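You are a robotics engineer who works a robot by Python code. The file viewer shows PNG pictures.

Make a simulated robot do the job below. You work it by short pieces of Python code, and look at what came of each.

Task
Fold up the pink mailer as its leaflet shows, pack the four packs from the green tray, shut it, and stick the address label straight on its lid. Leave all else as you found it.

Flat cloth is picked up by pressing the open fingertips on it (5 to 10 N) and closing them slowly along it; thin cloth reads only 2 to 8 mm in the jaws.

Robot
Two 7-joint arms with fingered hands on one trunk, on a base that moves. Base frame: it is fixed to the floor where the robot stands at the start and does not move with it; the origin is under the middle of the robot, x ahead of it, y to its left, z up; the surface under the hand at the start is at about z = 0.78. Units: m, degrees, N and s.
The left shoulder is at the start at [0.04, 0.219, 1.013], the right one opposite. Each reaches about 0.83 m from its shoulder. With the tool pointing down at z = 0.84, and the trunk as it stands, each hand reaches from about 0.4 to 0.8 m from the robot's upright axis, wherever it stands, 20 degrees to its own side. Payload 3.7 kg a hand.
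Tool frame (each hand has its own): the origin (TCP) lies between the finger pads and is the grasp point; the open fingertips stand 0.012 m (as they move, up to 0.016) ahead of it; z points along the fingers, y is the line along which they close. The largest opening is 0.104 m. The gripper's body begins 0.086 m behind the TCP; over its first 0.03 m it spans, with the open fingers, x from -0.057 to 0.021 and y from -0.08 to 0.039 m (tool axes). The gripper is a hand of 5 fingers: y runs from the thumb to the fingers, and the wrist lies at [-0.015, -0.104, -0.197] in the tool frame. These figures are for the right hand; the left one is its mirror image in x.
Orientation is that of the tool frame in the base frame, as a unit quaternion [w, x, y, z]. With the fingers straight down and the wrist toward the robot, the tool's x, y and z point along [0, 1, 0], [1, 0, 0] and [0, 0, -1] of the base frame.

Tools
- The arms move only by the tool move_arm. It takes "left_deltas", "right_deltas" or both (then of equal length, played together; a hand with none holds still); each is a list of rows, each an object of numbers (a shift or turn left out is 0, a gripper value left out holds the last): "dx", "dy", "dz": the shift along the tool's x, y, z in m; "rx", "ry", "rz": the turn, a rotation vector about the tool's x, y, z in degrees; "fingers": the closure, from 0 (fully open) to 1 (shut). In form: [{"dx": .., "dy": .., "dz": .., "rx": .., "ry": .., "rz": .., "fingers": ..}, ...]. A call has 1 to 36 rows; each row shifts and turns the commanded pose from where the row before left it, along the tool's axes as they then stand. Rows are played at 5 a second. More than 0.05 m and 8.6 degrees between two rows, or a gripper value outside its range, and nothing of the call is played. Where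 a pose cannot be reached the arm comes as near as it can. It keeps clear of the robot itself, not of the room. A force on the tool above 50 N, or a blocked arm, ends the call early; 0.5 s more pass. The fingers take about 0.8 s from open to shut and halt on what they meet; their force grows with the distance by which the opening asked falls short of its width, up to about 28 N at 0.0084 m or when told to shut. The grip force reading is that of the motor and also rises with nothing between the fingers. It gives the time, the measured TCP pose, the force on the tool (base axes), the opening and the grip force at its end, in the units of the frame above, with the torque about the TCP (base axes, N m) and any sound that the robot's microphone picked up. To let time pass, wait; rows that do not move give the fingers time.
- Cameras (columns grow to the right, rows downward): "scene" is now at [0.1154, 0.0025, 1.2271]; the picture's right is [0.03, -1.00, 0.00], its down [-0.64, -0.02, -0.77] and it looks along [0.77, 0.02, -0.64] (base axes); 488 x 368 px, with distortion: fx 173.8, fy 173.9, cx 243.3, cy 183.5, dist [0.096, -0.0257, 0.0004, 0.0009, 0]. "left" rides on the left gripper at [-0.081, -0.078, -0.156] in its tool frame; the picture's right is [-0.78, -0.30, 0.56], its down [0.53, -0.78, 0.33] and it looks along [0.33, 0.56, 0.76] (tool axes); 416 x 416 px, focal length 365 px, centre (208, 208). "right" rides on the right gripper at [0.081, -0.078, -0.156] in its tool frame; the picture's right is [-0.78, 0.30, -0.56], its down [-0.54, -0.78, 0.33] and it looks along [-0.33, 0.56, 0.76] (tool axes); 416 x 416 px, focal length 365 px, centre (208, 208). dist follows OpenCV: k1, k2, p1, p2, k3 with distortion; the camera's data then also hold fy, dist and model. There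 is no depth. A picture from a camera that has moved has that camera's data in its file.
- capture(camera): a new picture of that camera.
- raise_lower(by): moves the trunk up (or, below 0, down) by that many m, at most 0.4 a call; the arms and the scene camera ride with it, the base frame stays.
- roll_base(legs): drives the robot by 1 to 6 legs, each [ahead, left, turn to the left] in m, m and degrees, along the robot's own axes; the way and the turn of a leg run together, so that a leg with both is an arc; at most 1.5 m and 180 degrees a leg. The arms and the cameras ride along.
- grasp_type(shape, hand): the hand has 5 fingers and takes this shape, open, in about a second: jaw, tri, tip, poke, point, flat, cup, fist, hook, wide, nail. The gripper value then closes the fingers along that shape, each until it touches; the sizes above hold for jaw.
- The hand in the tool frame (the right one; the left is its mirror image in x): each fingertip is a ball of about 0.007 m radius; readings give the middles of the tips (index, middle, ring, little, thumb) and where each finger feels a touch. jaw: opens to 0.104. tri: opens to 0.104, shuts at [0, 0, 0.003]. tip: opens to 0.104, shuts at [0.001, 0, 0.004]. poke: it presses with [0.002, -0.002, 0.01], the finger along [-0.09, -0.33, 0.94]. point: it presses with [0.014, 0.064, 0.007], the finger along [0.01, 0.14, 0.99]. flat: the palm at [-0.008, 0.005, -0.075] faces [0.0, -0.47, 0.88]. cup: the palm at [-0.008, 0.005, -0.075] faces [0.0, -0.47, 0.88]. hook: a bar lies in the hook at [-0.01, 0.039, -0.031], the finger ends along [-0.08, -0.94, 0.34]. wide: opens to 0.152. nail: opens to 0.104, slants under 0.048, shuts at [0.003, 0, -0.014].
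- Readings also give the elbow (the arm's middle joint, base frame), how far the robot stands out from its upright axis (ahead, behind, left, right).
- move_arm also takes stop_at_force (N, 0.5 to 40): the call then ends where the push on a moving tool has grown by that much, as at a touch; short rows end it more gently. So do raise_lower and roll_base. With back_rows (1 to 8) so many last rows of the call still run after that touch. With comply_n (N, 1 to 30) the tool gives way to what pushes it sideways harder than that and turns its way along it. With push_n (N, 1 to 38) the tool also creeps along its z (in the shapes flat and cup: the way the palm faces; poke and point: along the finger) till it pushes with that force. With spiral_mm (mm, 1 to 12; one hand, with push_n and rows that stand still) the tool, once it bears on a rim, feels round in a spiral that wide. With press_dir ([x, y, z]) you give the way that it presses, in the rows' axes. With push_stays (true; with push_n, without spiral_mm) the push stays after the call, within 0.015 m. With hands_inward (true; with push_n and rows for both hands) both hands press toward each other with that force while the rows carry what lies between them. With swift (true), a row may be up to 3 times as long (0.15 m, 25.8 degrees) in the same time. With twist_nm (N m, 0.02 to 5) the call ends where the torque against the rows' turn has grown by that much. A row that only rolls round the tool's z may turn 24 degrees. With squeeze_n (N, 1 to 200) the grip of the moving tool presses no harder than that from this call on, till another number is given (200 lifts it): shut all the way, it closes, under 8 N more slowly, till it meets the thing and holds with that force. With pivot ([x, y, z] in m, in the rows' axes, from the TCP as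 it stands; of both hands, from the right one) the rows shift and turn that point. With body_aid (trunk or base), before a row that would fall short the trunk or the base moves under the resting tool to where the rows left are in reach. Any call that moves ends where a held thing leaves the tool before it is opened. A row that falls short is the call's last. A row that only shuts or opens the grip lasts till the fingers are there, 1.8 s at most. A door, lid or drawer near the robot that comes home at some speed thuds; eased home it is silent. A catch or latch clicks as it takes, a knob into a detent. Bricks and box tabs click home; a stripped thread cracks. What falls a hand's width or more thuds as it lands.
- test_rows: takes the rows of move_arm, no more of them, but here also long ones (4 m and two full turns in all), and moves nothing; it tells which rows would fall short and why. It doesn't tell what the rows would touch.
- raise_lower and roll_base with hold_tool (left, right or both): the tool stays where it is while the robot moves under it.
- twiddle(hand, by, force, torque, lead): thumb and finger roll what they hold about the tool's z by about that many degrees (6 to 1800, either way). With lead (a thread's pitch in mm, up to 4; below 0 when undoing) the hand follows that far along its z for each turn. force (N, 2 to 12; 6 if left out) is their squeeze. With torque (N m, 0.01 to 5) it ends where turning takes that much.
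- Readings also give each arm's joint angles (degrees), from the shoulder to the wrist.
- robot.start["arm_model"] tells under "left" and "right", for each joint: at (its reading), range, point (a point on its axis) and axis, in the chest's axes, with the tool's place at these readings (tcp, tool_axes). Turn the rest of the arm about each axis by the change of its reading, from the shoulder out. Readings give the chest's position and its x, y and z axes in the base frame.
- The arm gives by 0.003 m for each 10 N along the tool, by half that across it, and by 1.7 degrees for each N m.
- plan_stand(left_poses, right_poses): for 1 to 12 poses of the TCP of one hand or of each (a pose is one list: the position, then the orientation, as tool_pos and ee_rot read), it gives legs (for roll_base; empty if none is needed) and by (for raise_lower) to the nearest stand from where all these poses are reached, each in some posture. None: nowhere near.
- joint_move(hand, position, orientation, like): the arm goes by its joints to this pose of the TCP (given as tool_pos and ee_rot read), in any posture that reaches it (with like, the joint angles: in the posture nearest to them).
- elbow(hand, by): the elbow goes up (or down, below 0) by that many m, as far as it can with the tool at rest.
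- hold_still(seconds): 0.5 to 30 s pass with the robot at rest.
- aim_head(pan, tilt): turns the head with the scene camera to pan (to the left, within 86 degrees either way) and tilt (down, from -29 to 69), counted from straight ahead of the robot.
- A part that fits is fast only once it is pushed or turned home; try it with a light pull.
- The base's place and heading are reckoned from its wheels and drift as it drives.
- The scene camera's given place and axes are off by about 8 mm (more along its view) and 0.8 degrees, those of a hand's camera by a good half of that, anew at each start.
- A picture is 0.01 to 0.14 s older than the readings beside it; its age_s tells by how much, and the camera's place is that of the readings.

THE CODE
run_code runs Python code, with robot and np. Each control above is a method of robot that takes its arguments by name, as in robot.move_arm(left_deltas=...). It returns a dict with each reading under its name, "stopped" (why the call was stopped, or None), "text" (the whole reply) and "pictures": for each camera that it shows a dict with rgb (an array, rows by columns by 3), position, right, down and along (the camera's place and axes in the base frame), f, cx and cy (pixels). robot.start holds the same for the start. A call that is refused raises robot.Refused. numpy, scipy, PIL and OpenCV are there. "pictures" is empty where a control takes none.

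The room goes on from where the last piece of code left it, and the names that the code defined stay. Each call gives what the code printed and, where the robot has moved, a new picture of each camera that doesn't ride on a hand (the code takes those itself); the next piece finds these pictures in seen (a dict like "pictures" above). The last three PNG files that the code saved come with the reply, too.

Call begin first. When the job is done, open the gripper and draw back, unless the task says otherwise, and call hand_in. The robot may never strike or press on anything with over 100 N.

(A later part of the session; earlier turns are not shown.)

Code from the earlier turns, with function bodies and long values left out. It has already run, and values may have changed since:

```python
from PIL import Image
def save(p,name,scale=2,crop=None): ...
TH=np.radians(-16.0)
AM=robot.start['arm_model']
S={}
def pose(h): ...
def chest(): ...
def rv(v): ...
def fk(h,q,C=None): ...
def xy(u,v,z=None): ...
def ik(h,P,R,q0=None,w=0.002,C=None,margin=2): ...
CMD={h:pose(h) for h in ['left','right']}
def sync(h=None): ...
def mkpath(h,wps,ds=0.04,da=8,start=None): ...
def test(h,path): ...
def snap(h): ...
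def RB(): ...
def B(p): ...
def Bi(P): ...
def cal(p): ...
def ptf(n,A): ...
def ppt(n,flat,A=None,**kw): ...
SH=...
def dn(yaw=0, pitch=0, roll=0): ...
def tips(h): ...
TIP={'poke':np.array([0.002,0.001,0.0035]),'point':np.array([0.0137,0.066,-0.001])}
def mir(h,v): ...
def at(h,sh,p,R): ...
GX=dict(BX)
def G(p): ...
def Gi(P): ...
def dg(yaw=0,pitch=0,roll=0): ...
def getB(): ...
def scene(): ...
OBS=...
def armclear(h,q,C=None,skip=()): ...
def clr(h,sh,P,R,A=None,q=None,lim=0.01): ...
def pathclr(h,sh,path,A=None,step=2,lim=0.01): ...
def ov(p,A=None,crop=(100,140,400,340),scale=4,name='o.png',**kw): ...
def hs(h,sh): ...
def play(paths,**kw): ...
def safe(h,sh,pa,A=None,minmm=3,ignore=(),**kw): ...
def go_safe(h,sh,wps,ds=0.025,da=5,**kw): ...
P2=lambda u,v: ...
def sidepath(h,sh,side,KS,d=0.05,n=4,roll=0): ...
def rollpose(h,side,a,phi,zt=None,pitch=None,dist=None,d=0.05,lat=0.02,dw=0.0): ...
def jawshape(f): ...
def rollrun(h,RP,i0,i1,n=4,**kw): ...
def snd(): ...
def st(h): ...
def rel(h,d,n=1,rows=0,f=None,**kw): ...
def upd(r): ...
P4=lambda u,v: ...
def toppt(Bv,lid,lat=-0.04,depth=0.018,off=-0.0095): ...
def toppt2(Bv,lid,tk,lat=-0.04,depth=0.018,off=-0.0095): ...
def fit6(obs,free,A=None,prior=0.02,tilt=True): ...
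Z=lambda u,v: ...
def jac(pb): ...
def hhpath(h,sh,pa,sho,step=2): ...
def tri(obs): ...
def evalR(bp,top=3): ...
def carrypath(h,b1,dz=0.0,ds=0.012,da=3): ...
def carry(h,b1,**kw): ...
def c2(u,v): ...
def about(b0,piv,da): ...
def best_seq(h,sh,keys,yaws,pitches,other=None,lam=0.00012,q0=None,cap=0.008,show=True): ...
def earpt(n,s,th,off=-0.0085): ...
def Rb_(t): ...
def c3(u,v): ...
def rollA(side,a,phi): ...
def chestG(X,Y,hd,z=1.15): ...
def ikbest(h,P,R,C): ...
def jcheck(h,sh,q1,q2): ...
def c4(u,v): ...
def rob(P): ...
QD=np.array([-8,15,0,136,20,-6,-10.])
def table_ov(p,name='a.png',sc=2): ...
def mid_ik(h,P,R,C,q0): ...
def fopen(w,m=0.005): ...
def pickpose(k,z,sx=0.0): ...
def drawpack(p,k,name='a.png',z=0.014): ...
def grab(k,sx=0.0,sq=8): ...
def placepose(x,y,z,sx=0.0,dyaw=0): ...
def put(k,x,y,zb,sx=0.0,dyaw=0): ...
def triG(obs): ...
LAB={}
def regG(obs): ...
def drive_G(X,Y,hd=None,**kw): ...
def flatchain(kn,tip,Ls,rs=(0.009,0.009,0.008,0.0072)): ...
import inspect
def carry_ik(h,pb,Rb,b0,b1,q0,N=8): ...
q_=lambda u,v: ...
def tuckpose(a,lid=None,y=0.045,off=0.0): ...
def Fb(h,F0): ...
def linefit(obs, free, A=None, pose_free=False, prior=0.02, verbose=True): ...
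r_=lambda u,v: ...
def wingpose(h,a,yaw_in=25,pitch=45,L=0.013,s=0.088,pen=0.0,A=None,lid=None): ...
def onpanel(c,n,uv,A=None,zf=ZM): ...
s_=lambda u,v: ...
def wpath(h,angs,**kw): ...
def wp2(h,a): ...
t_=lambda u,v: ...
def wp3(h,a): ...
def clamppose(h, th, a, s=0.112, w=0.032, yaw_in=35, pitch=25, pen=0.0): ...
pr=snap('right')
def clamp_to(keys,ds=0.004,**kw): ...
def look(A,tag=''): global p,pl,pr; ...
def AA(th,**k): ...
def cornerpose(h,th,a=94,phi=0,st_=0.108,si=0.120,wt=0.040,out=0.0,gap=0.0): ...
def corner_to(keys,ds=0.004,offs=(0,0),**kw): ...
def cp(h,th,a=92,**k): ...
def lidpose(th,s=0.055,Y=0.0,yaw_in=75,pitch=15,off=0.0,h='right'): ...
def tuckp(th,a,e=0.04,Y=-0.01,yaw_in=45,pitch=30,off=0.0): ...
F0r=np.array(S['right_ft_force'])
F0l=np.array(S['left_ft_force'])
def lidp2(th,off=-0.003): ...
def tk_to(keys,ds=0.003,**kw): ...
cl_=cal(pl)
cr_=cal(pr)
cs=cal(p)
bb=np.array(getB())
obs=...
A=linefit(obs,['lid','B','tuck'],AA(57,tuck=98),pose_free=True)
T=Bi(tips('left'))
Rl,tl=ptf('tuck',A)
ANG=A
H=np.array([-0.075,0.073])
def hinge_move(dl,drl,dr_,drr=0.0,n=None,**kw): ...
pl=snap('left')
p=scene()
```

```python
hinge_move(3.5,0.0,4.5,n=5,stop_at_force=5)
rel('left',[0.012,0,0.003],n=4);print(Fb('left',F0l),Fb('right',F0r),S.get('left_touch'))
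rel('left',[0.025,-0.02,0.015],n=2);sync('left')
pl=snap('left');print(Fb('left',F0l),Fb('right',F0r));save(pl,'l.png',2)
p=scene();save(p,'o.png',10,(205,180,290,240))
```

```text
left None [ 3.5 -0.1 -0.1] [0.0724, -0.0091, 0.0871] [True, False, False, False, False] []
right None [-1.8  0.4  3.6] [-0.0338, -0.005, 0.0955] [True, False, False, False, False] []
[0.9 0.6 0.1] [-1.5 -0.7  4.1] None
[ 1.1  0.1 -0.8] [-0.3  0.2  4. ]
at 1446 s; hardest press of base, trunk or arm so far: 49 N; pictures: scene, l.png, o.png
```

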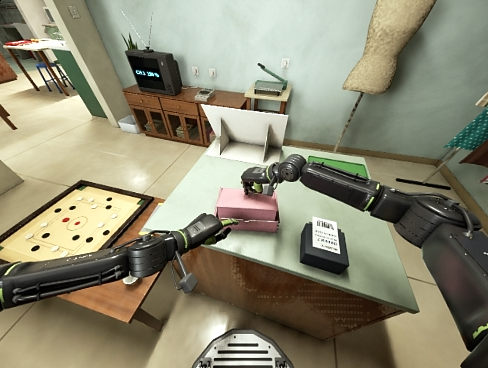

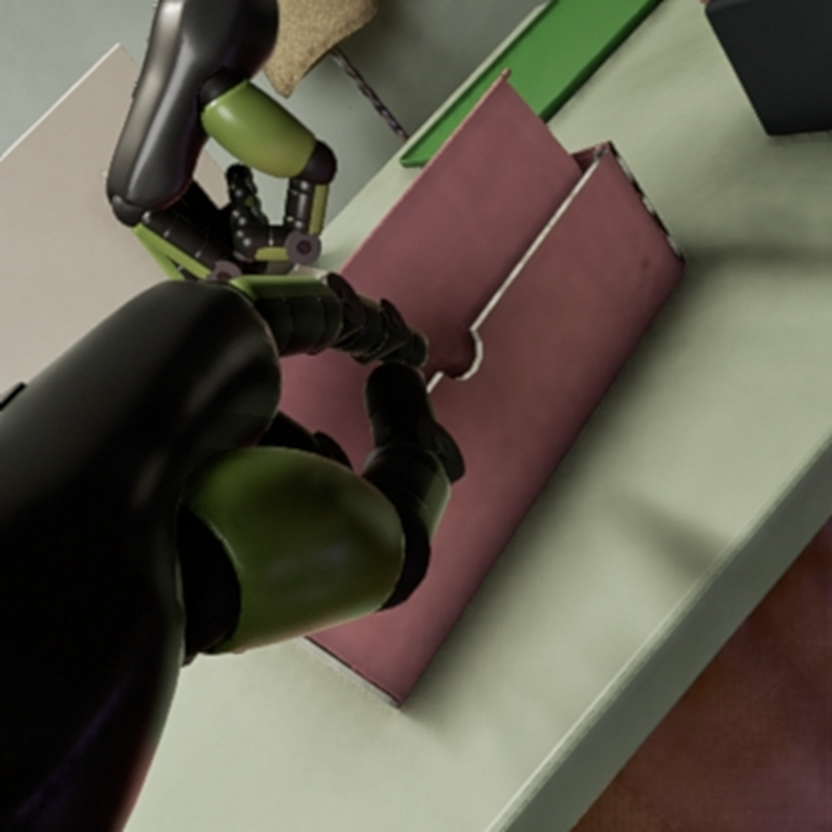

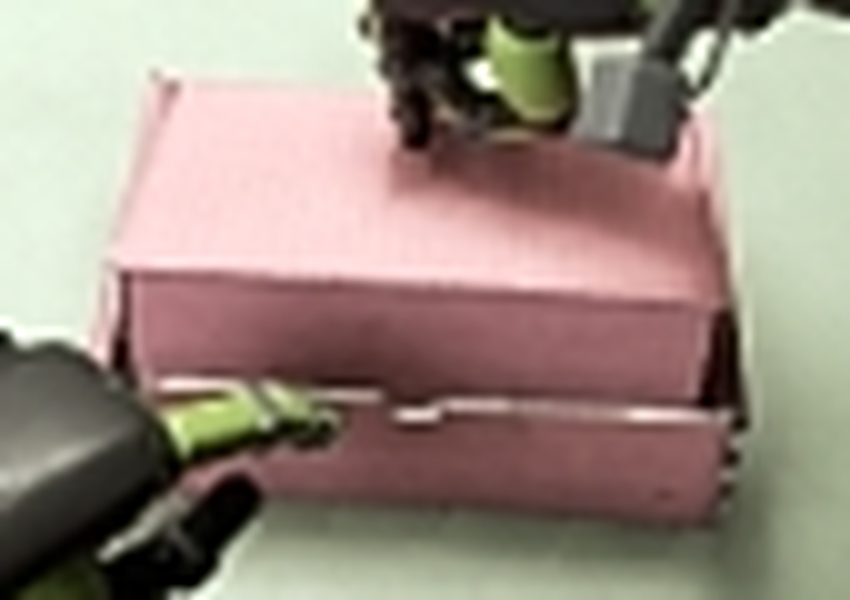

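```python
h='right'
def lid_turn(da,n,**kw):
    P,R=CMD[h];t=Bi(P+R@TIP['poke']);v=t[[0,2]]-H;r=np.linalg.norm(v);a=np.arctan2(v[0],v[1]);pa=[]
    for i in range(n):
        a2=a+np.radians(da)*(i+1)/n;t2=np.array([H[0]+r*np.sin(a2),t[1],H[1]+r*np.cos(a2)]);pa.append((P+RB()@(t2-t),R))
    play({h:pa},quiet=True,**kw);print(S['stopped'],Fb(h,F0r),Bi(tips(h))[0].round(4),snd(),clr(h,'poke',*pose(h),AA(85),lim=0.008))
lid_turn(8,5,stop_at_force=8)
lid_turn(7,5,stop_at_force=8)
pl=snap('left');print(Fb('right',F0r));save(pl,'l.png',2)
p=scene();save(p,'o.png',10,(205,180,290,240))
```

```text
None [-2.1  0.2  6.1] [-0.0319 -0.005   0.0915] [] {'lid': (6, 'c3s2')}
None [-0.2 -0.4  5.6] [-0.0293 -0.0047  0.0834] [] {'lid': (-2, 'c3s2')}
[0.1 0.7 5.8]
at 1450 s; hardest press of base, trunk or arm so far: 49 N; pictures: scene, l.png, o.png
```

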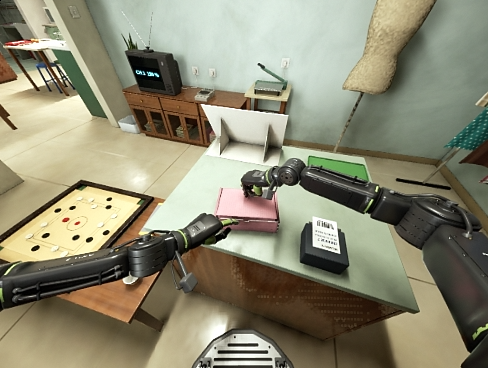

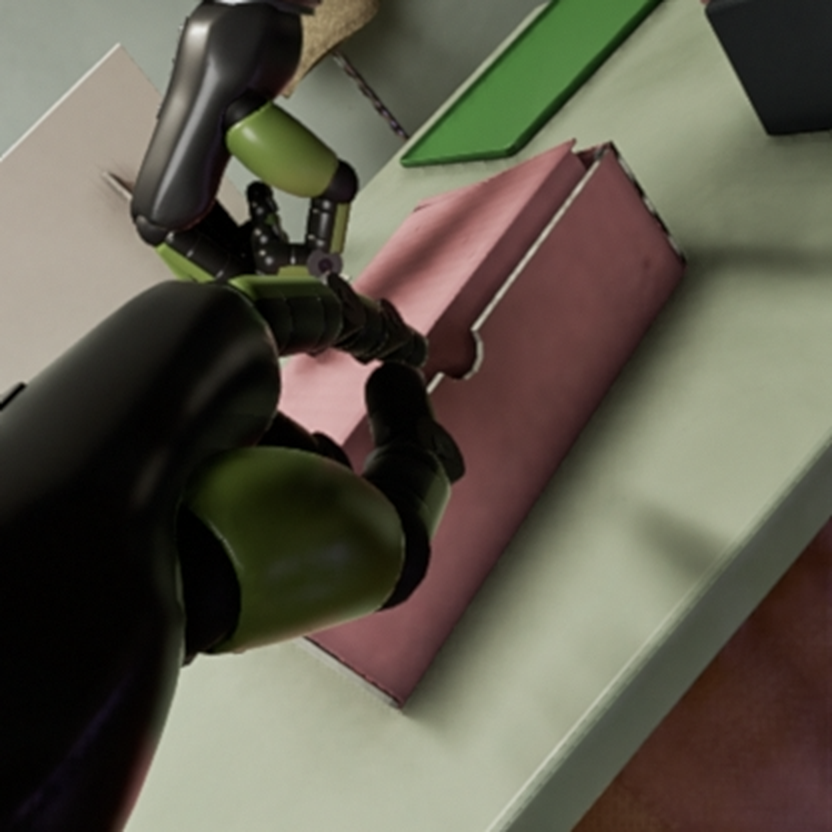

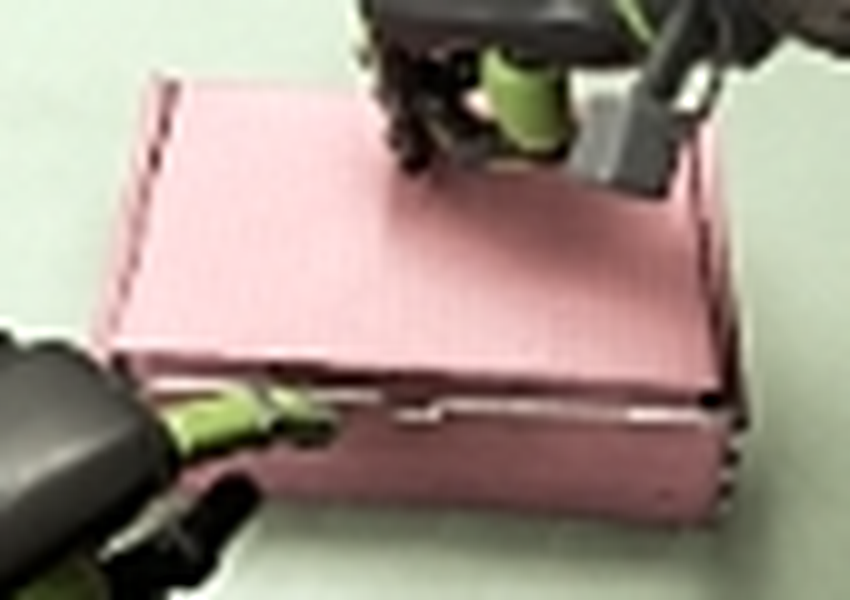

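```python
h='left';Rl=dn(130,15);A85=AA(85,tuck=90)
pa=mkpath(h,[at(h,'point',[0.10,-0.05,0.125],dn(135,20)),at(h,'point',[0.052,-0.035,0.115],Rl),at(h,'point',[0.052,-0.035,0.098],Rl)],ds=0.012,da=4)
print(pathclr(h,'point',pa,A85,step=1),hhpath(h,'point',pa,'poke'),test(h,pa)[:25])
safe(h,'point',pa,A=A85,minmm=1);upd(robot.hold_still(seconds=0.6));F0l=np.array(S['left_ft_force'])
for z in (0.088,0.084,0.081,0.078,0.075,0.072):
    play({h:mkpath(h,[at(h,'point',[0.052,-0.035,z],Rl)],ds=0.002)+[at(h,'point',[0.052,-0.035,z],Rl)]*2},quiet=True,stop_at_force=6)
    f=Fb(h,F0l);print(z,S['stopped'],f,Bi(tips(h))[0].round(4),Fb('right',F0r),S.get('right_touch') is not None,snd())
    if S['stopped'] or f[2]>6:break
pl=snap('left');save(pl,'l.png',2)
p=scene();save(p,'o.png',10,(205,180,290,240))
```

```text
{'lid': (8, 'c3s2', 10)} (57, 'c3s2', 'c4s1', 8) every row is in reach
lef
0.088 None [-0.9 -0.2 -0.4] [ 0.0506 -0.0343  0.0897] [ 0.1 -0.2  3.2] True []
0.084 None [-1.  -0.5  1.7] [ 0.0508 -0.0357  0.0854] [-0.5 -0.9  2.3] True []
0.081 None [-0.7 -0.2  1.7] [ 0.052  -0.0357  0.0825] [ 0.9  0.  -0.3] False []
0.078 None [-0.3  0.2  1.2] [ 0.0515 -0.0364  0.0806] [ 1.  -0.1 -0.6] False []
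0.075 None [-0.9 -0.3  2.2] [ 0.0515 -0.0368  0.0776] [ 1.5 -0.8  0.1] False []
0.072 None [ 0.2 -1.   3.1] [ 0.0516 -0.0363  0.0745] [ 1.2 -0.4  0.1] False []
at 1461 s; hardest press of base, trunk or arm so far: 49 N; pictures: scene, l.png, o.png
```

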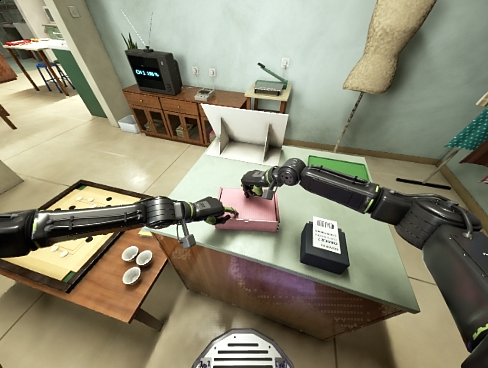

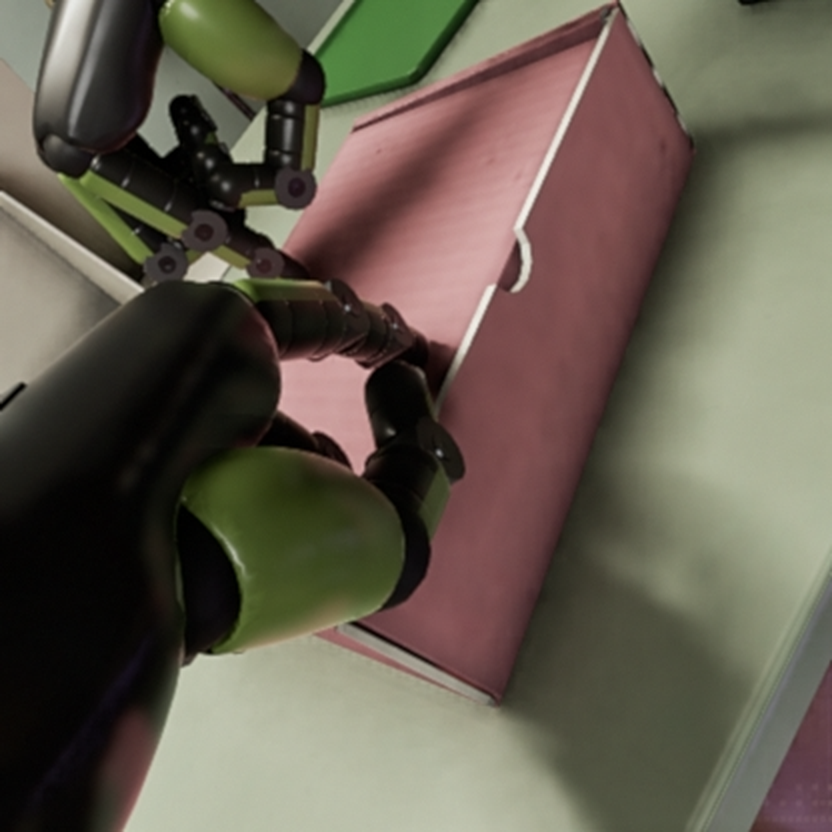

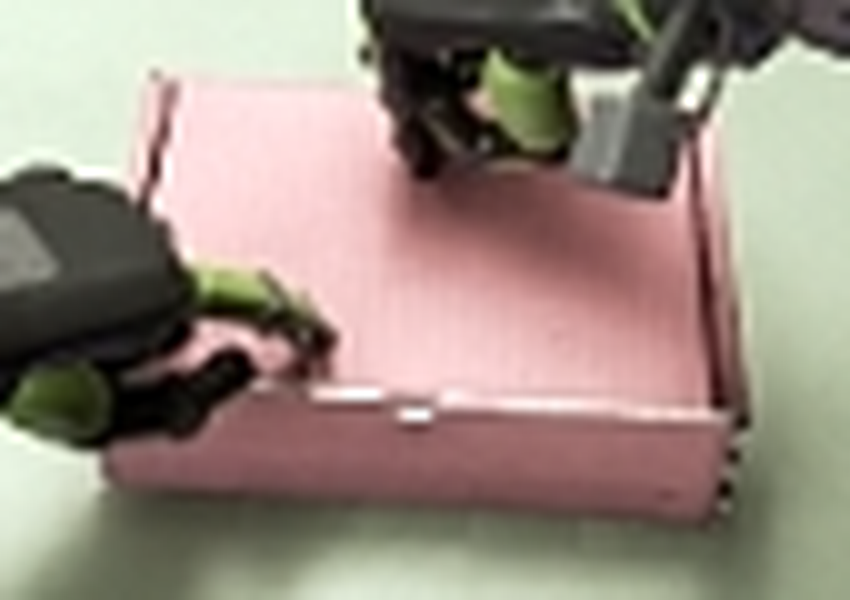

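```python
rel('right',[0,0,0.03],n=3);sync('right')
rel('left',[0,0,0.012],n=6);print(S.get('left_touch'),Bi(tips('left'))[0]);rel('left',[0.0,-0.0,0.02],n=2);sync('left')
pl=snap('left');save(pl,'l0.png',2)
upd(robot.hold_still(seconds=10))
pl=snap('left');save(pl,'l.png',2)
p=scene();save(p,'o.png',10,(205,170,290,240))
```

```text
None [ 0.04930969 -0.03698605  0.08534799]
at 1475 s; hardest press of base, trunk or arm so far: 49 N; pictures: scene, l0.png, l.png, o.png
```

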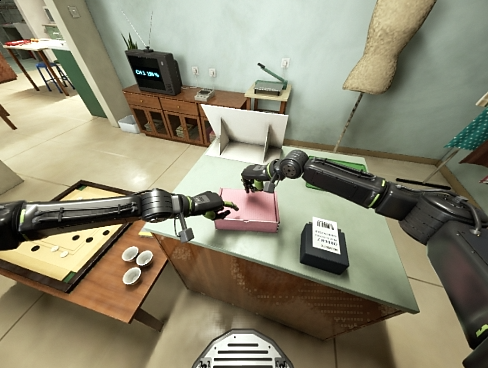

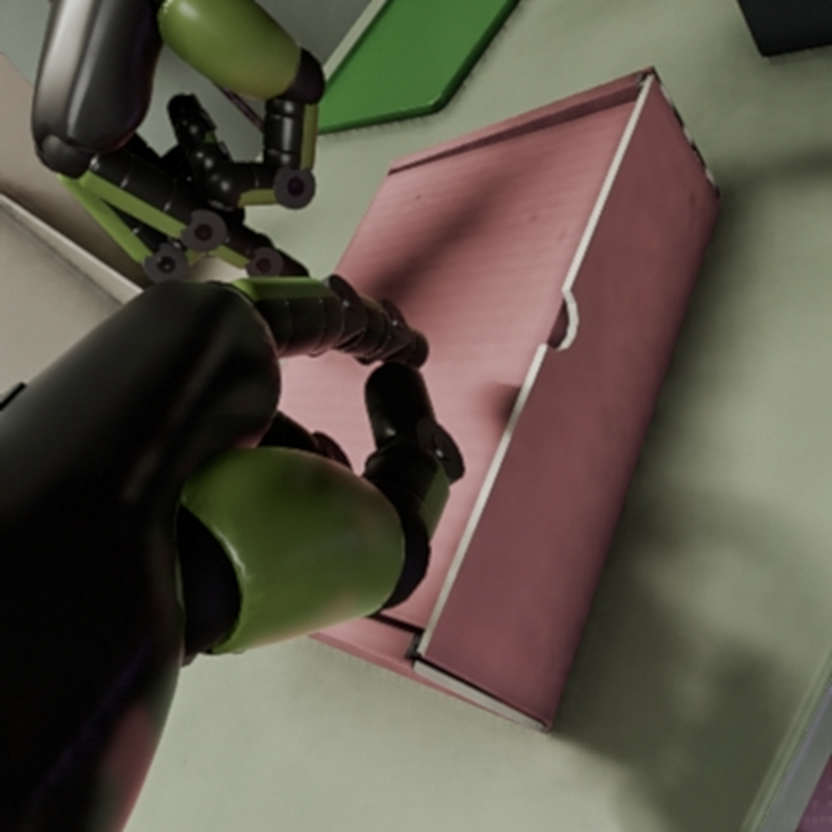

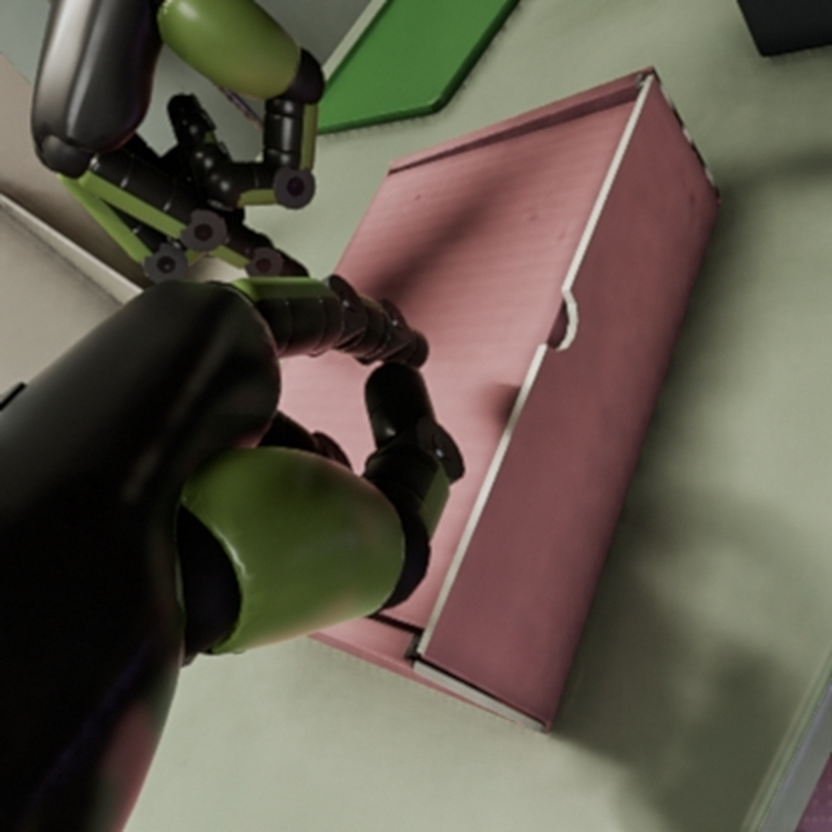

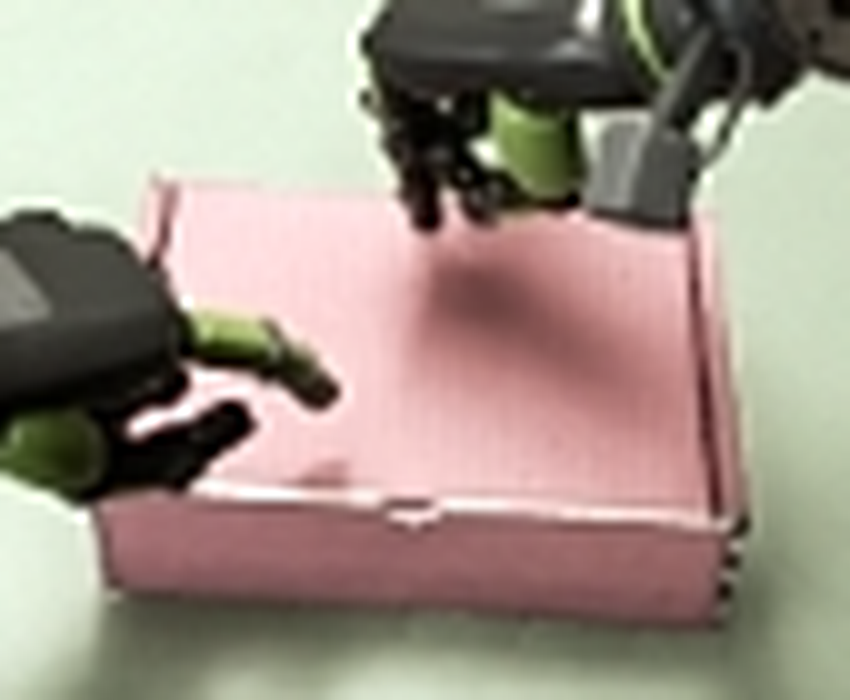

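```python
import os,glob
print(os.getcwd(),sorted([(f,os.path.getsize(f)//1000) for f in glob.glob('*.png')]))
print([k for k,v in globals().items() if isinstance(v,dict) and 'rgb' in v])
print(LAB, OBS)
print(list(SH.keys()))
```

```text
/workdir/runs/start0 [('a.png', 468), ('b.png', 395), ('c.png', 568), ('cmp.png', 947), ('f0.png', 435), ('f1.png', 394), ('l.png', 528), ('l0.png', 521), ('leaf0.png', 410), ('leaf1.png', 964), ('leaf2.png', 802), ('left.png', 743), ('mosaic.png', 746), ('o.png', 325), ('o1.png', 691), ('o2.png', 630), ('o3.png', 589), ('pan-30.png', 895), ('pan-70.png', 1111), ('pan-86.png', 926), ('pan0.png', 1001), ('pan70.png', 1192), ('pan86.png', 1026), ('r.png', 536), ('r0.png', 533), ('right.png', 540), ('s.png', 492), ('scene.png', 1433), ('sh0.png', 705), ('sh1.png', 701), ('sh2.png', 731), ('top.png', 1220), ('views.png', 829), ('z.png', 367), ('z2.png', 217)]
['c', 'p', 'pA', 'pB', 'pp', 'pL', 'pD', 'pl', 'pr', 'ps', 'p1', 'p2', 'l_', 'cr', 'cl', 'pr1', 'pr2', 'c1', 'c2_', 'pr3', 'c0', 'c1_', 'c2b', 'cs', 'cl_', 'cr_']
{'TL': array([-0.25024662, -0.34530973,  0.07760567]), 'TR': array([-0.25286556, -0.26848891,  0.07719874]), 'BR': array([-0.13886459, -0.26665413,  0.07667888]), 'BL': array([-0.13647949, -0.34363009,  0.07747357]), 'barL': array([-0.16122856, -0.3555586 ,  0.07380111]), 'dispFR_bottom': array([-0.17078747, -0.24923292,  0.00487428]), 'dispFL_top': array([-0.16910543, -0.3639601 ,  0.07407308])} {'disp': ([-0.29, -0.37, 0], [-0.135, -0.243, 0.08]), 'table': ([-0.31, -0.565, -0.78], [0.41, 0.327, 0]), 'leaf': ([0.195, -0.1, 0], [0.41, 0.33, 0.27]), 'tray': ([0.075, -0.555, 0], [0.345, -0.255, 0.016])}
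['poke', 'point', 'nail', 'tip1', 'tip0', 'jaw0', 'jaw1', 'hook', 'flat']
at 1475 s; hardest press of base, trunk or arm so far: 49 N; pictures: none, as the robot has not moved
```

View /workdir/runs/start0/leaf1.png

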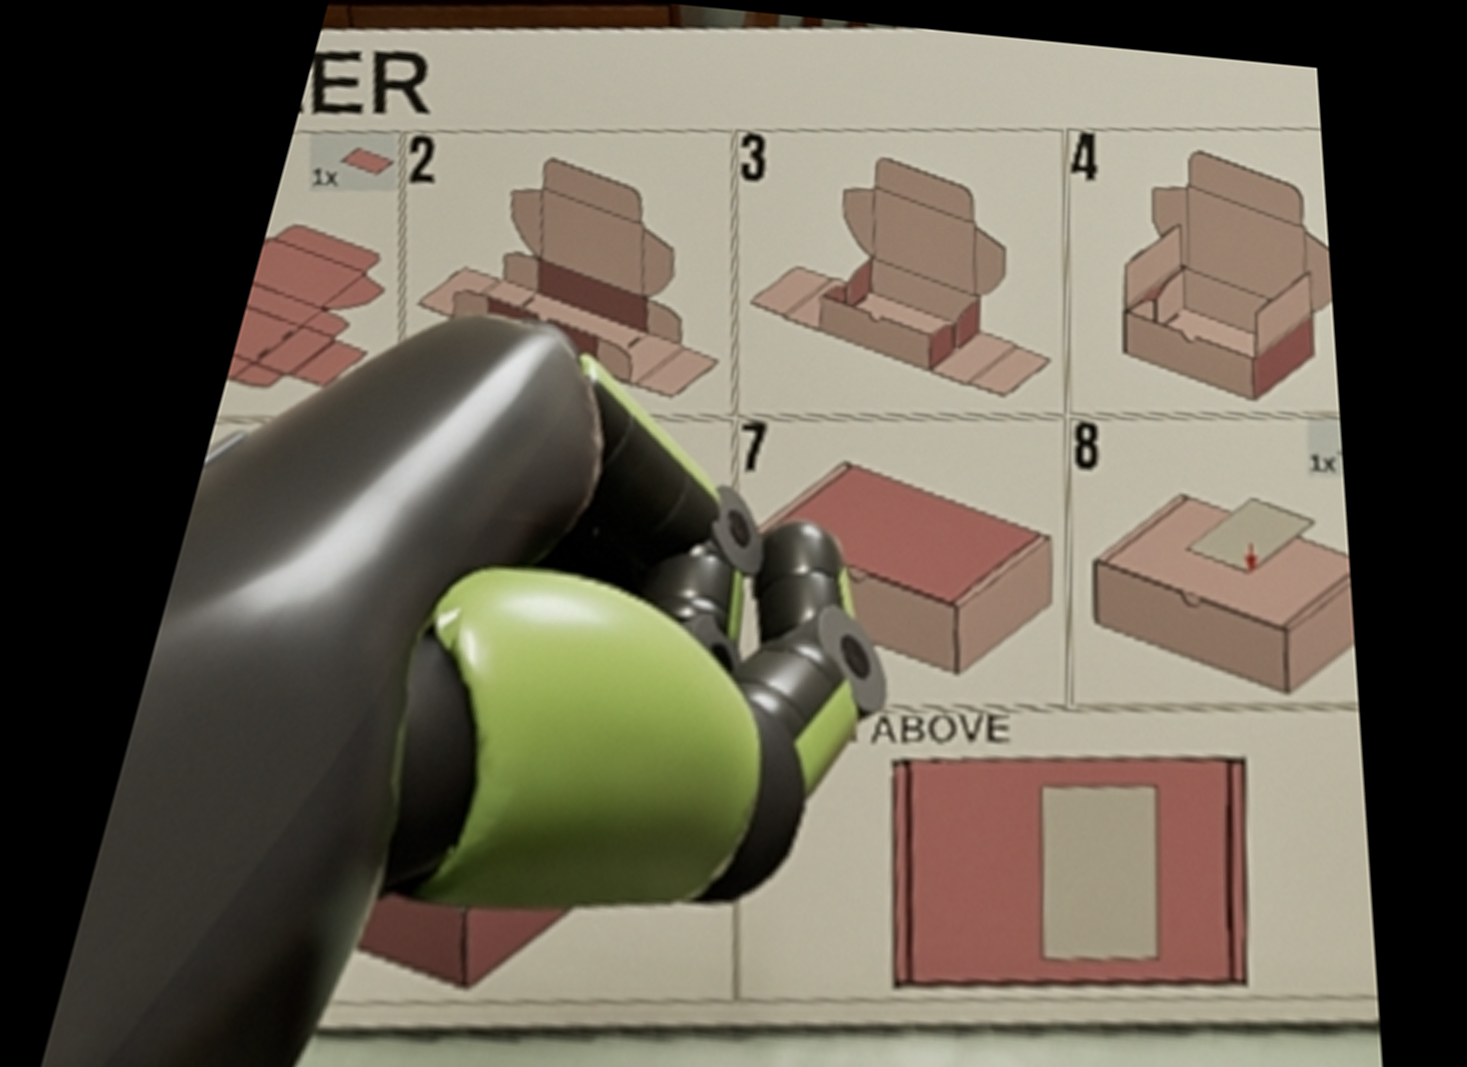

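View /workdir/runs/start0/leaf2.png

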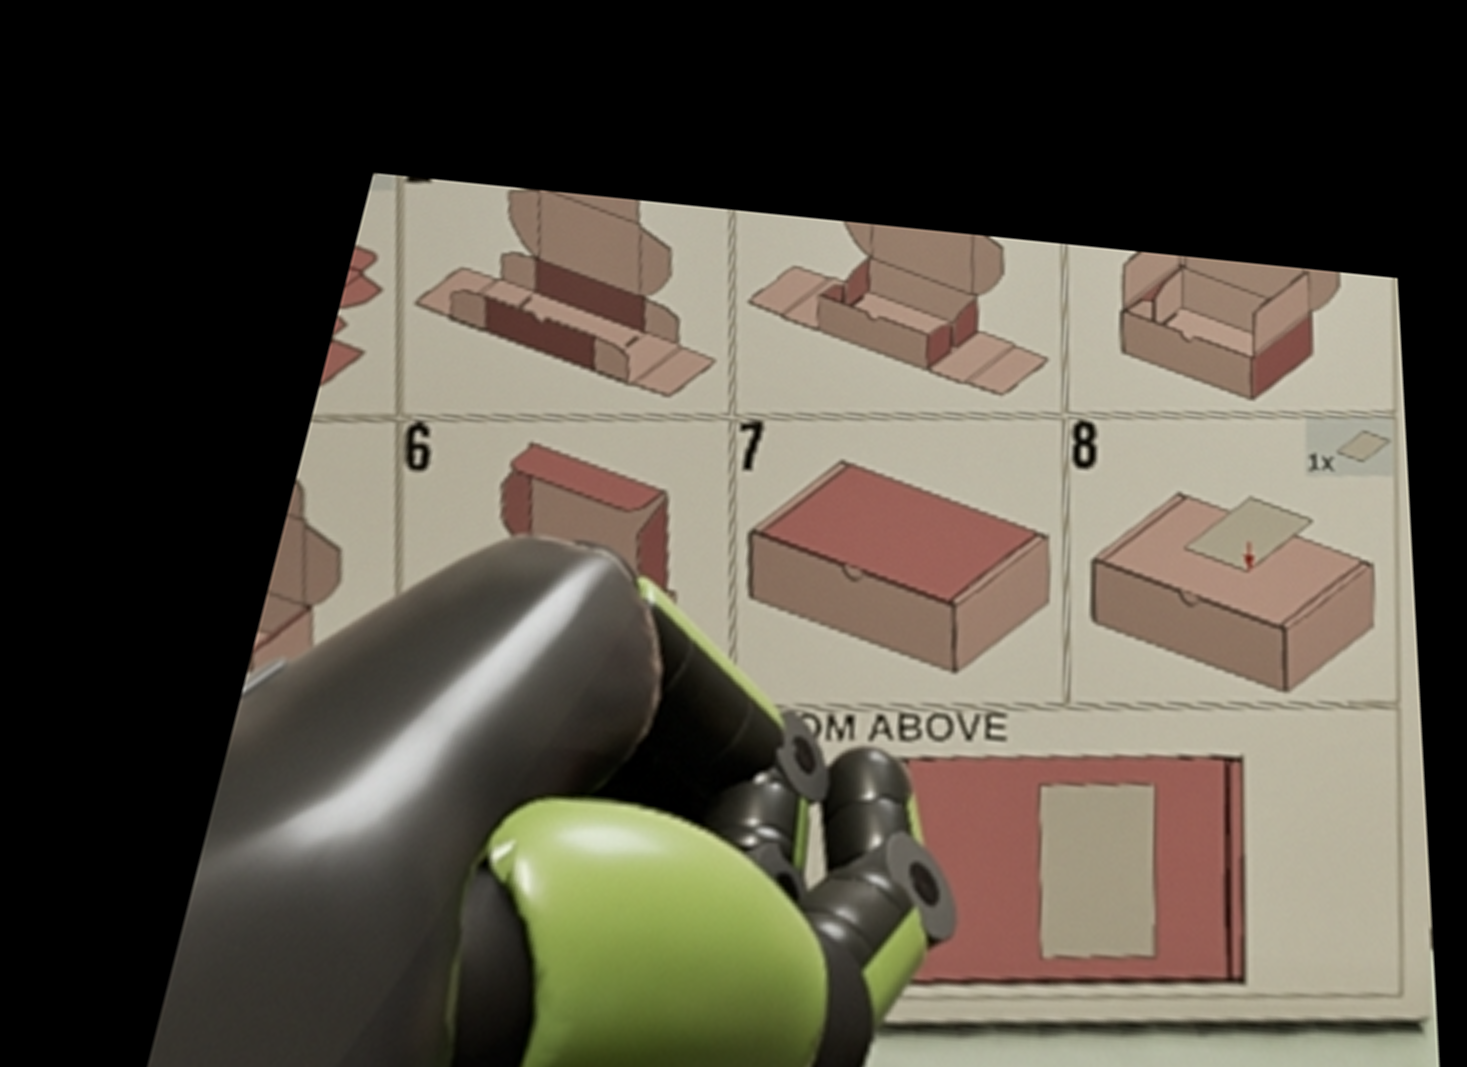

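```python
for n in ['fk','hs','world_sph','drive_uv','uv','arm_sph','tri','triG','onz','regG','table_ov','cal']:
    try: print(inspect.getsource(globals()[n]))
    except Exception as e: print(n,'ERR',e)
print(QD, TH, GX, S['robot x, y, heading'], S.get('stands out') or [k for k in S])
for sh in ('jaw1','tip1'):
    s,lab=hs('right',sh);print(sh)
    for l in ('c0s2','c0s1','c0s0','c3s2','c3s1','c3s0','c1s2','c1s1','c2s2','c4s2','c4s1','c4s0'):
        a=s[lab==l];print('  ',l,a[0].round(3).tolist(),a[-1].round(3).tolist())
```

```text
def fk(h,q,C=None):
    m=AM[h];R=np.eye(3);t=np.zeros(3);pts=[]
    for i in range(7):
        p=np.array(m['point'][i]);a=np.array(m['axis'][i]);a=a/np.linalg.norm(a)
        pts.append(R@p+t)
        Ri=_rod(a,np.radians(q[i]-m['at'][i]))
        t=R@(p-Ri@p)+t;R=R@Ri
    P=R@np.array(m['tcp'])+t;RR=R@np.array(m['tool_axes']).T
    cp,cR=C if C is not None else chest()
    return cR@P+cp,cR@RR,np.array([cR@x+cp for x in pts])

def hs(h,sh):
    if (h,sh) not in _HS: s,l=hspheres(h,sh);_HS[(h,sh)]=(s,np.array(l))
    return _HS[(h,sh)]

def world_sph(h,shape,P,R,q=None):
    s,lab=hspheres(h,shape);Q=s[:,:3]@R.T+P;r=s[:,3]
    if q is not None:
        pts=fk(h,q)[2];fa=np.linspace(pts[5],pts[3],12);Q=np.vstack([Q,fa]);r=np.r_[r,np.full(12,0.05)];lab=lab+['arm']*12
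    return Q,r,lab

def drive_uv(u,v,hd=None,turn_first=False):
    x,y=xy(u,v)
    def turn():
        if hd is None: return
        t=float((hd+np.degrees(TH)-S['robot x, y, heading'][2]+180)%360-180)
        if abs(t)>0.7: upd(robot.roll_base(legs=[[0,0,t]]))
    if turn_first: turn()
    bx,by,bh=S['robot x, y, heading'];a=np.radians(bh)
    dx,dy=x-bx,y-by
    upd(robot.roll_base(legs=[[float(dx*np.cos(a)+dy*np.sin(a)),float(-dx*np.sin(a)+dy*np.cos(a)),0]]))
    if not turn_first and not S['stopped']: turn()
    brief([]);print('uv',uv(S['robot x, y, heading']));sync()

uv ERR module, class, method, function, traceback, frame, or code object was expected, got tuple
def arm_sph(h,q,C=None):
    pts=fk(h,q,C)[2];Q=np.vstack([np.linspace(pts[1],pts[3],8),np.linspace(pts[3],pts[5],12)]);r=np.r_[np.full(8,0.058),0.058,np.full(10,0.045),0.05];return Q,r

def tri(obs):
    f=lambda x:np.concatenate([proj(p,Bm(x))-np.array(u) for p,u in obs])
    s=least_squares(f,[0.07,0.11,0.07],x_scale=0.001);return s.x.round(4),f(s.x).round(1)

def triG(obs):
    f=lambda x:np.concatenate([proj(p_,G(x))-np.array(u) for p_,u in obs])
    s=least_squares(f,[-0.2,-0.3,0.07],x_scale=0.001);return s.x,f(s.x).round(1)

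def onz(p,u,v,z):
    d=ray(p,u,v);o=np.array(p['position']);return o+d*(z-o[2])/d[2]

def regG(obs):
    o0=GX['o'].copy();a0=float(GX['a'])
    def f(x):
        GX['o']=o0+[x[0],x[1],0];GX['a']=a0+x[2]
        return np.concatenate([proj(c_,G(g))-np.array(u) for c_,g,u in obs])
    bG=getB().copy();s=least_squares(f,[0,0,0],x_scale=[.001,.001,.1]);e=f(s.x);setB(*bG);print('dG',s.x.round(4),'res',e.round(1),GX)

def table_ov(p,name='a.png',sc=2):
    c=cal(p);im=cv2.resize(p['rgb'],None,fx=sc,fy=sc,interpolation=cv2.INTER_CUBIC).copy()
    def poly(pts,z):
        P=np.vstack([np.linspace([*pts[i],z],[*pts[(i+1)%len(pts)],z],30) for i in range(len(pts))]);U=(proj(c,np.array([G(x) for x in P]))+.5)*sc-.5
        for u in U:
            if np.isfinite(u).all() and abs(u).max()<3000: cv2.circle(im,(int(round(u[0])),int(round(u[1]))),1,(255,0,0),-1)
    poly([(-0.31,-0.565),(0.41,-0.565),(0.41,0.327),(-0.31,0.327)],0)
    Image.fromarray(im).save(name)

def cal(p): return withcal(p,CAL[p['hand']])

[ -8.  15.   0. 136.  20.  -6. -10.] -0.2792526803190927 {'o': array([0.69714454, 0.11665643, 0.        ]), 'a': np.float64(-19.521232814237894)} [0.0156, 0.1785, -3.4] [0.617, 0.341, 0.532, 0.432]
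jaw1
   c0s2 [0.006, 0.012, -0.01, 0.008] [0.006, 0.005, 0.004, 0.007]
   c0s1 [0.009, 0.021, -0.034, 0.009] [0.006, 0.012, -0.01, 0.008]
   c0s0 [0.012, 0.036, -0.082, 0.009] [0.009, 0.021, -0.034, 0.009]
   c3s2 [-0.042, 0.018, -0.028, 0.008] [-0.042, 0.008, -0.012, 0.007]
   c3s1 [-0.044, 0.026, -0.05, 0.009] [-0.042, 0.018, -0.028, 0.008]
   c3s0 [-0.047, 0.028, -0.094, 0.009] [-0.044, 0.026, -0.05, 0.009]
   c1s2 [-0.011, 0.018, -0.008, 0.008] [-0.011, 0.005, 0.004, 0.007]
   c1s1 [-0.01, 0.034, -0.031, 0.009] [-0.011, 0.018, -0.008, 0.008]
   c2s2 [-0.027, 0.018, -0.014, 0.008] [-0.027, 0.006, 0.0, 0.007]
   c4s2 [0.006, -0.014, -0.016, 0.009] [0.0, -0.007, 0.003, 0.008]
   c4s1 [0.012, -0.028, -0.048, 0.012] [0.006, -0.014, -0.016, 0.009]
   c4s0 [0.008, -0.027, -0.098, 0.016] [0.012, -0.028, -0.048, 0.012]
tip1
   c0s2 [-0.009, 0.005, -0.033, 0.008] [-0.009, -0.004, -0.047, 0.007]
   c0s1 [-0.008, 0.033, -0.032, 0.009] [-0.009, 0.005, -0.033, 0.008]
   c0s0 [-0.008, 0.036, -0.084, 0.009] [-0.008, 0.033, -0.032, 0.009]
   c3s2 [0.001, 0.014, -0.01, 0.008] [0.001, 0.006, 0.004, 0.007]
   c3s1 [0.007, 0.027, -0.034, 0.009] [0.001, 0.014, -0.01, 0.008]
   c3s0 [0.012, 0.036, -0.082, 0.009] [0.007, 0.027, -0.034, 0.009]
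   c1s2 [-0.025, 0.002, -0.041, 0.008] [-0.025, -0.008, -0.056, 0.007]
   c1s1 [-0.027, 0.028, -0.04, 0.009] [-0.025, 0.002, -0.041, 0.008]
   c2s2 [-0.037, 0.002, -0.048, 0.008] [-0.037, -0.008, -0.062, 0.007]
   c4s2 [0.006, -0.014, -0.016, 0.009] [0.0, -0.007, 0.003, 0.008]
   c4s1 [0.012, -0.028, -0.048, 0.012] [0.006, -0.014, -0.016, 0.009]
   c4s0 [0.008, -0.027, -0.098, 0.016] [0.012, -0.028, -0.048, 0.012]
at 1475 s; hardest press of base, trunk or arm so far: 49 N; pictures: none, as the robot has not moved
```

```python
def uv(p_):
    o=np.array(xy(0,0));M=np.array([np.array(xy(1,0))-o,np.array(xy(0,1))-o]).T
    return np.linalg.solve(M,np.array(p_[:2],float)-o)
print(uv(S['robot x, y, heading']),xy(*uv(S['robot x, y, heading'])))
def vchest(X,Y,hd,z):
    cp0,cR0=chest();b=S['robot x, y, heading'];R0=rv([0,0,b[2]]);loc=R0.T@(cp0-[b[0],b[1],0]);R1=rv([0,0,hd+GX['a']]);o=G([X,Y,0]);o[2]=0
    c_=o+R1@loc;c_[2]=z;return c_,R1@R0.T@cR0
def pu(yaw,tilt): return dg(yaw,90-tilt)@rv([0,0,180])   # palm up, pointing along yaw, tilted down
rng=np.random.default_rng(0)
def multi_ik(h,P,R,C,n=14):
    lo,hi=np.array(AM[h]['range']).T;out=[]
    for i in range(n):
        q0=np.r_[rng.uniform(0,50),rng.uniform(0,40),rng.uniform(-50,20),rng.uniform(60,120),rng.uniform(-150,150),rng.uniform(-90,90),rng.uniform(-160,160)]
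        q,e1,e2=ik(h,P,R,q0=q0,w=0.002,C=C,margin=4)
        if e1<0.001 and e2<0.5: out.append((q.round().astype(int).tolist(),armclear(h,q,C,skip=())))
    return out
Cp=vchest(-0.025,-0.903,110,1.205);print(chest()[0],Cp[0])
for name,R in (('palmup0',pu(180,0)),('palmup10',pu(180,10)),('thumb65',dg(180,65))):
    print(name,multi_ik('right',G([-0.149,-0.305,0.077]),R,Cp)[:6])
for st_G in ((-0.663,-0.169,16),(-0.75,-0.17,30)):
  Cq=vchest(*st_G,1.165)
  for name,R in (('palmup22',pu(12.5,22)),('thumb70',dg(12.5,70))):
    print(st_G,name,multi_ik('right',B([0.043,0.02,0.11]),R,Cq)[:6])
```

```text
[-0.03420559  0.17588516] [0.0156 0.1785]
[0.0207 0.1781 1.1667] [ 0.37189267 -0.7209678   1.205     ]
palmup0 [([50, 33, -64, 63, 110, -46, 110], (0.042, 'table')), ([33, 7, -2, 63, -122, 79, -74], (0.042, 'table')), ([80, 31, -124, 63, 3, 31, -106], (0.042, 'table')), ([54, 34, -72, 63, 117, -43, 108], (0.042, 'table')), ([36, 20, -26, 63, -102, 66, -68], (0.042, 'table')), ([41, 26, -41, 63, -89, 57, -67], (0.042, 'table'))]
palmup10 [([91, 24, -141, 67, 9, 27, -101], (0.061, 'disp')), ([39, 20, -28, 67, 68, -71, 122], (0.061, 'disp')), ([73, 34, -102, 67, -52, 35, -65], (0.061, 'disp')), ([47, 29, -50, 67, 85, -59, 125], (0.061, 'disp')), ([55, 33, -68, 67, -82, 50, -55], (0.061, 'disp')), ([41, 23, -34, 67, -107, 68, -57], (0.061, 'disp'))]
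thumb65 []
(-0.663, -0.169, 16) palmup22 [([19, -13, -33, 109, 160, 105, 29], (0.116, 'table')), ([15, -19, -29, 109, 154, 103, 22], (0.116, 'table')), ([15, -19, -29, 109, 154, 103, 22], (0.116, 'table')), ([15, -19, -29, 109, 154, 103, 22], (0.116, 'table')), ([47, 12, -65, 109, -160, 105, 72], (0.046, 'disp')), ([71, 18, -90, 109, -140, 93, 94], (0.116, 'table'))]
(-0.663, -0.169, 16) thumb70 [([-13, -15, -23, 99, 37, 26, -60], (0.063, 'table')), ([-14, -19, -19, 99, -155, -24, 130], (0.063, 'table')), ([-5, -2, -36, 99, 66, 39, -78], (0.063, 'table')), ([-14, -19, -19, 99, 25, 24, -50], (0.063, 'table')), ([-14, -18, -20, 99, 27, 24, -52], (0.063, 'table')), ([-3, 1, -39, 99, -110, -42, 100], (0.063, 'table'))]
(-0.75, -0.17, 30) palmup22 [([22, -19, -2, 107, 152, 98, 10], (0.116, 'table')), ([22, -19, -2, 107, 152, 98, 10], (0.116, 'table')), ([22, -10, -9, 107, 160, 102, 19], (0.116, 'table')), ([36, 21, -38, 107, 13, -104, -124], (0.064, 'disp')), ([76, 37, -93, 107, -135, 83, 92], (0.116, 'table')), ([50, 32, -59, 107, 29, -97, -107], (0.085, 'disp'))]
(-0.75, -0.17, 30) thumb70 [([16, 27, -52, 99, -80, -69, 100], (0.063, 'table')), ([-5, -14, -2, 99, 37, 21, -55], (0.063, 'table')), ([0, 7, -23, 99, 78, 42, -79], (0.063, 'table')), ([-4, -4, -12, 99, -118, -31, 108], (0.063, 'table')), ([-5, -19, 2, 99, 21, 19, -42], (0.063, 'table')), ([-5, -19, 2, 99, 21, 19, -42], (0.063, 'table'))]
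at 1475 s; hardest press of base, trunk or arm so far: 49 N; pictures: none, as the robot has not moved
```

```python
for st_G,z in (((-0.663,-0.169,16),1.28),((-0.72,-0.18,16),1.22),((-0.72,-0.18,16),1.28),((-0.70,-0.18,25),1.28)):
    Cq=vchest(*st_G,z);print(st_G,z)
    for q0 in ([40,20,-50,90,-150,80,60],[40,20,-50,90,30,-80,-120]):
        q,e1,e2=ik('right',B([0.043,0.02,0.11]),pu(12.5,22),q0=q0,C=Cq,w=0.01);print('  R',q.round().tolist(),round(e1,4),armclear('right',q,Cq))
    q,e1,e2=ik('left',*at('left','poke',[-0.045,0.02,0.085],dn(110,15)),q0=[55,20,-50,70,70,-60,-30],C=Cq,w=0.01);print('  L',q.round().tolist(),round(e1,4))
print(S['left_joint angles'],S['right_joint angles'])
```

```text
(-0.663, -0.169, 16) 1.28
  R [47.0, 16.0, -81.0, 97.0, -162.0, 86.0, 82.0] 0.0 (0.116, 'table')
  R [35.0, 12.0, -66.0, 97.0, 8.0, -89.0, -111.0] 0.0 (0.116, 'table')
  L [48.0, 7.0, -46.0, 49.0, 81.0, -53.0, -64.0] 0.0
(-0.72, -0.18, 16) 1.22
  R [46.0, 12.0, -64.0, 93.0, -162.0, 91.0, 66.0] 0.0 (0.116, 'table')
  R [44.0, 11.0, -62.0, 93.0, 16.0, -92.0, -116.0] 0.0 (0.115, 'disp')
  L [62.0, -2.0, -40.0, 26.0, 84.0, -58.0, -73.0] 0.0
(-0.72, -0.18, 16) 1.28
  R [46.0, 13.0, -73.0, 86.0, -162.0, 81.0, 72.0] 0.0 (0.116, 'table')
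  R [40.0, 10.0, -64.0, 86.0, 12.0, -83.0, -116.0] 0.0 (0.116, 'table')
  L [63.0, -7.0, -49.0, 8.0, 100.0, -52.0, -89.0] 0.0074
(-0.7, -0.18, 25) 1.28
  R [44.0, 23.0, -74.0, 97.0, -162.0, 85.0, 81.0] 0.0 (0.116, 'table')
  R [34.0, 19.0, -60.0, 97.0, 10.0, -88.0, -110.0] 0.0 (0.116, 'table')
  L [63.0, -15.0, -58.0, 8.0, 106.0, -50.0, -90.0] 0.015
[79.5, 53.3, -103.6, 115.5, 49.5, -23.9, 30.1] [71.9, 30.1, -80.2, 86.4, 75.7, -42.6, -2.0]
at 1475 s; hardest press of base, trunk or arm so far: 49 N; pictures: none, as the robot has not moved
```

```python
ANG=AA(92.3,tuck=88,wL=89,wR=89);ANG['B']=89.;ANG['lid']=93.3
sync()
go_safe('left','point',[(CMD['left'][0]+RB()@[0.0,-0.12,0.12],None)],ds=0.03)
go_safe('right','poke',[(CMD['right'][0]+RB()@[0.04,0.12,0.12],None)],ds=0.03)
QL=np.array([-8,25,-5,136,-57,-10,70.]);QR=np.array([-8,15,5,134,20,-10,-10.])
for h,sh,Q in (('left','point',QL),('right','poke',QR)):
    jcheck(h,sh,np.array(S[h+'_joint angles'],float),Q);print(h,Gi(fk(h,Q)[0]).round(3),armclear(h,Q))
p=scene();ov(p,crop=(190,130,320,240),scale=8)
```

```text
{} [[-0.22, 0.06, 0.21], [-0.21, -0.02, 0.26], [-0.22, 0.02, 0.33]]
left [-0.272  0.144  0.312] (0.239, 'table')
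{} [[-0.16, -0.06, 0.25], [-0.17, -0.04, 0.29], [-0.14, -0.12, 0.31]]
right [-0.139 -0.261  0.293] (0.104, 'disp')
at 1479 s; hardest press of base, trunk or arm so far: 49 N; pictures: scene, o.png
```

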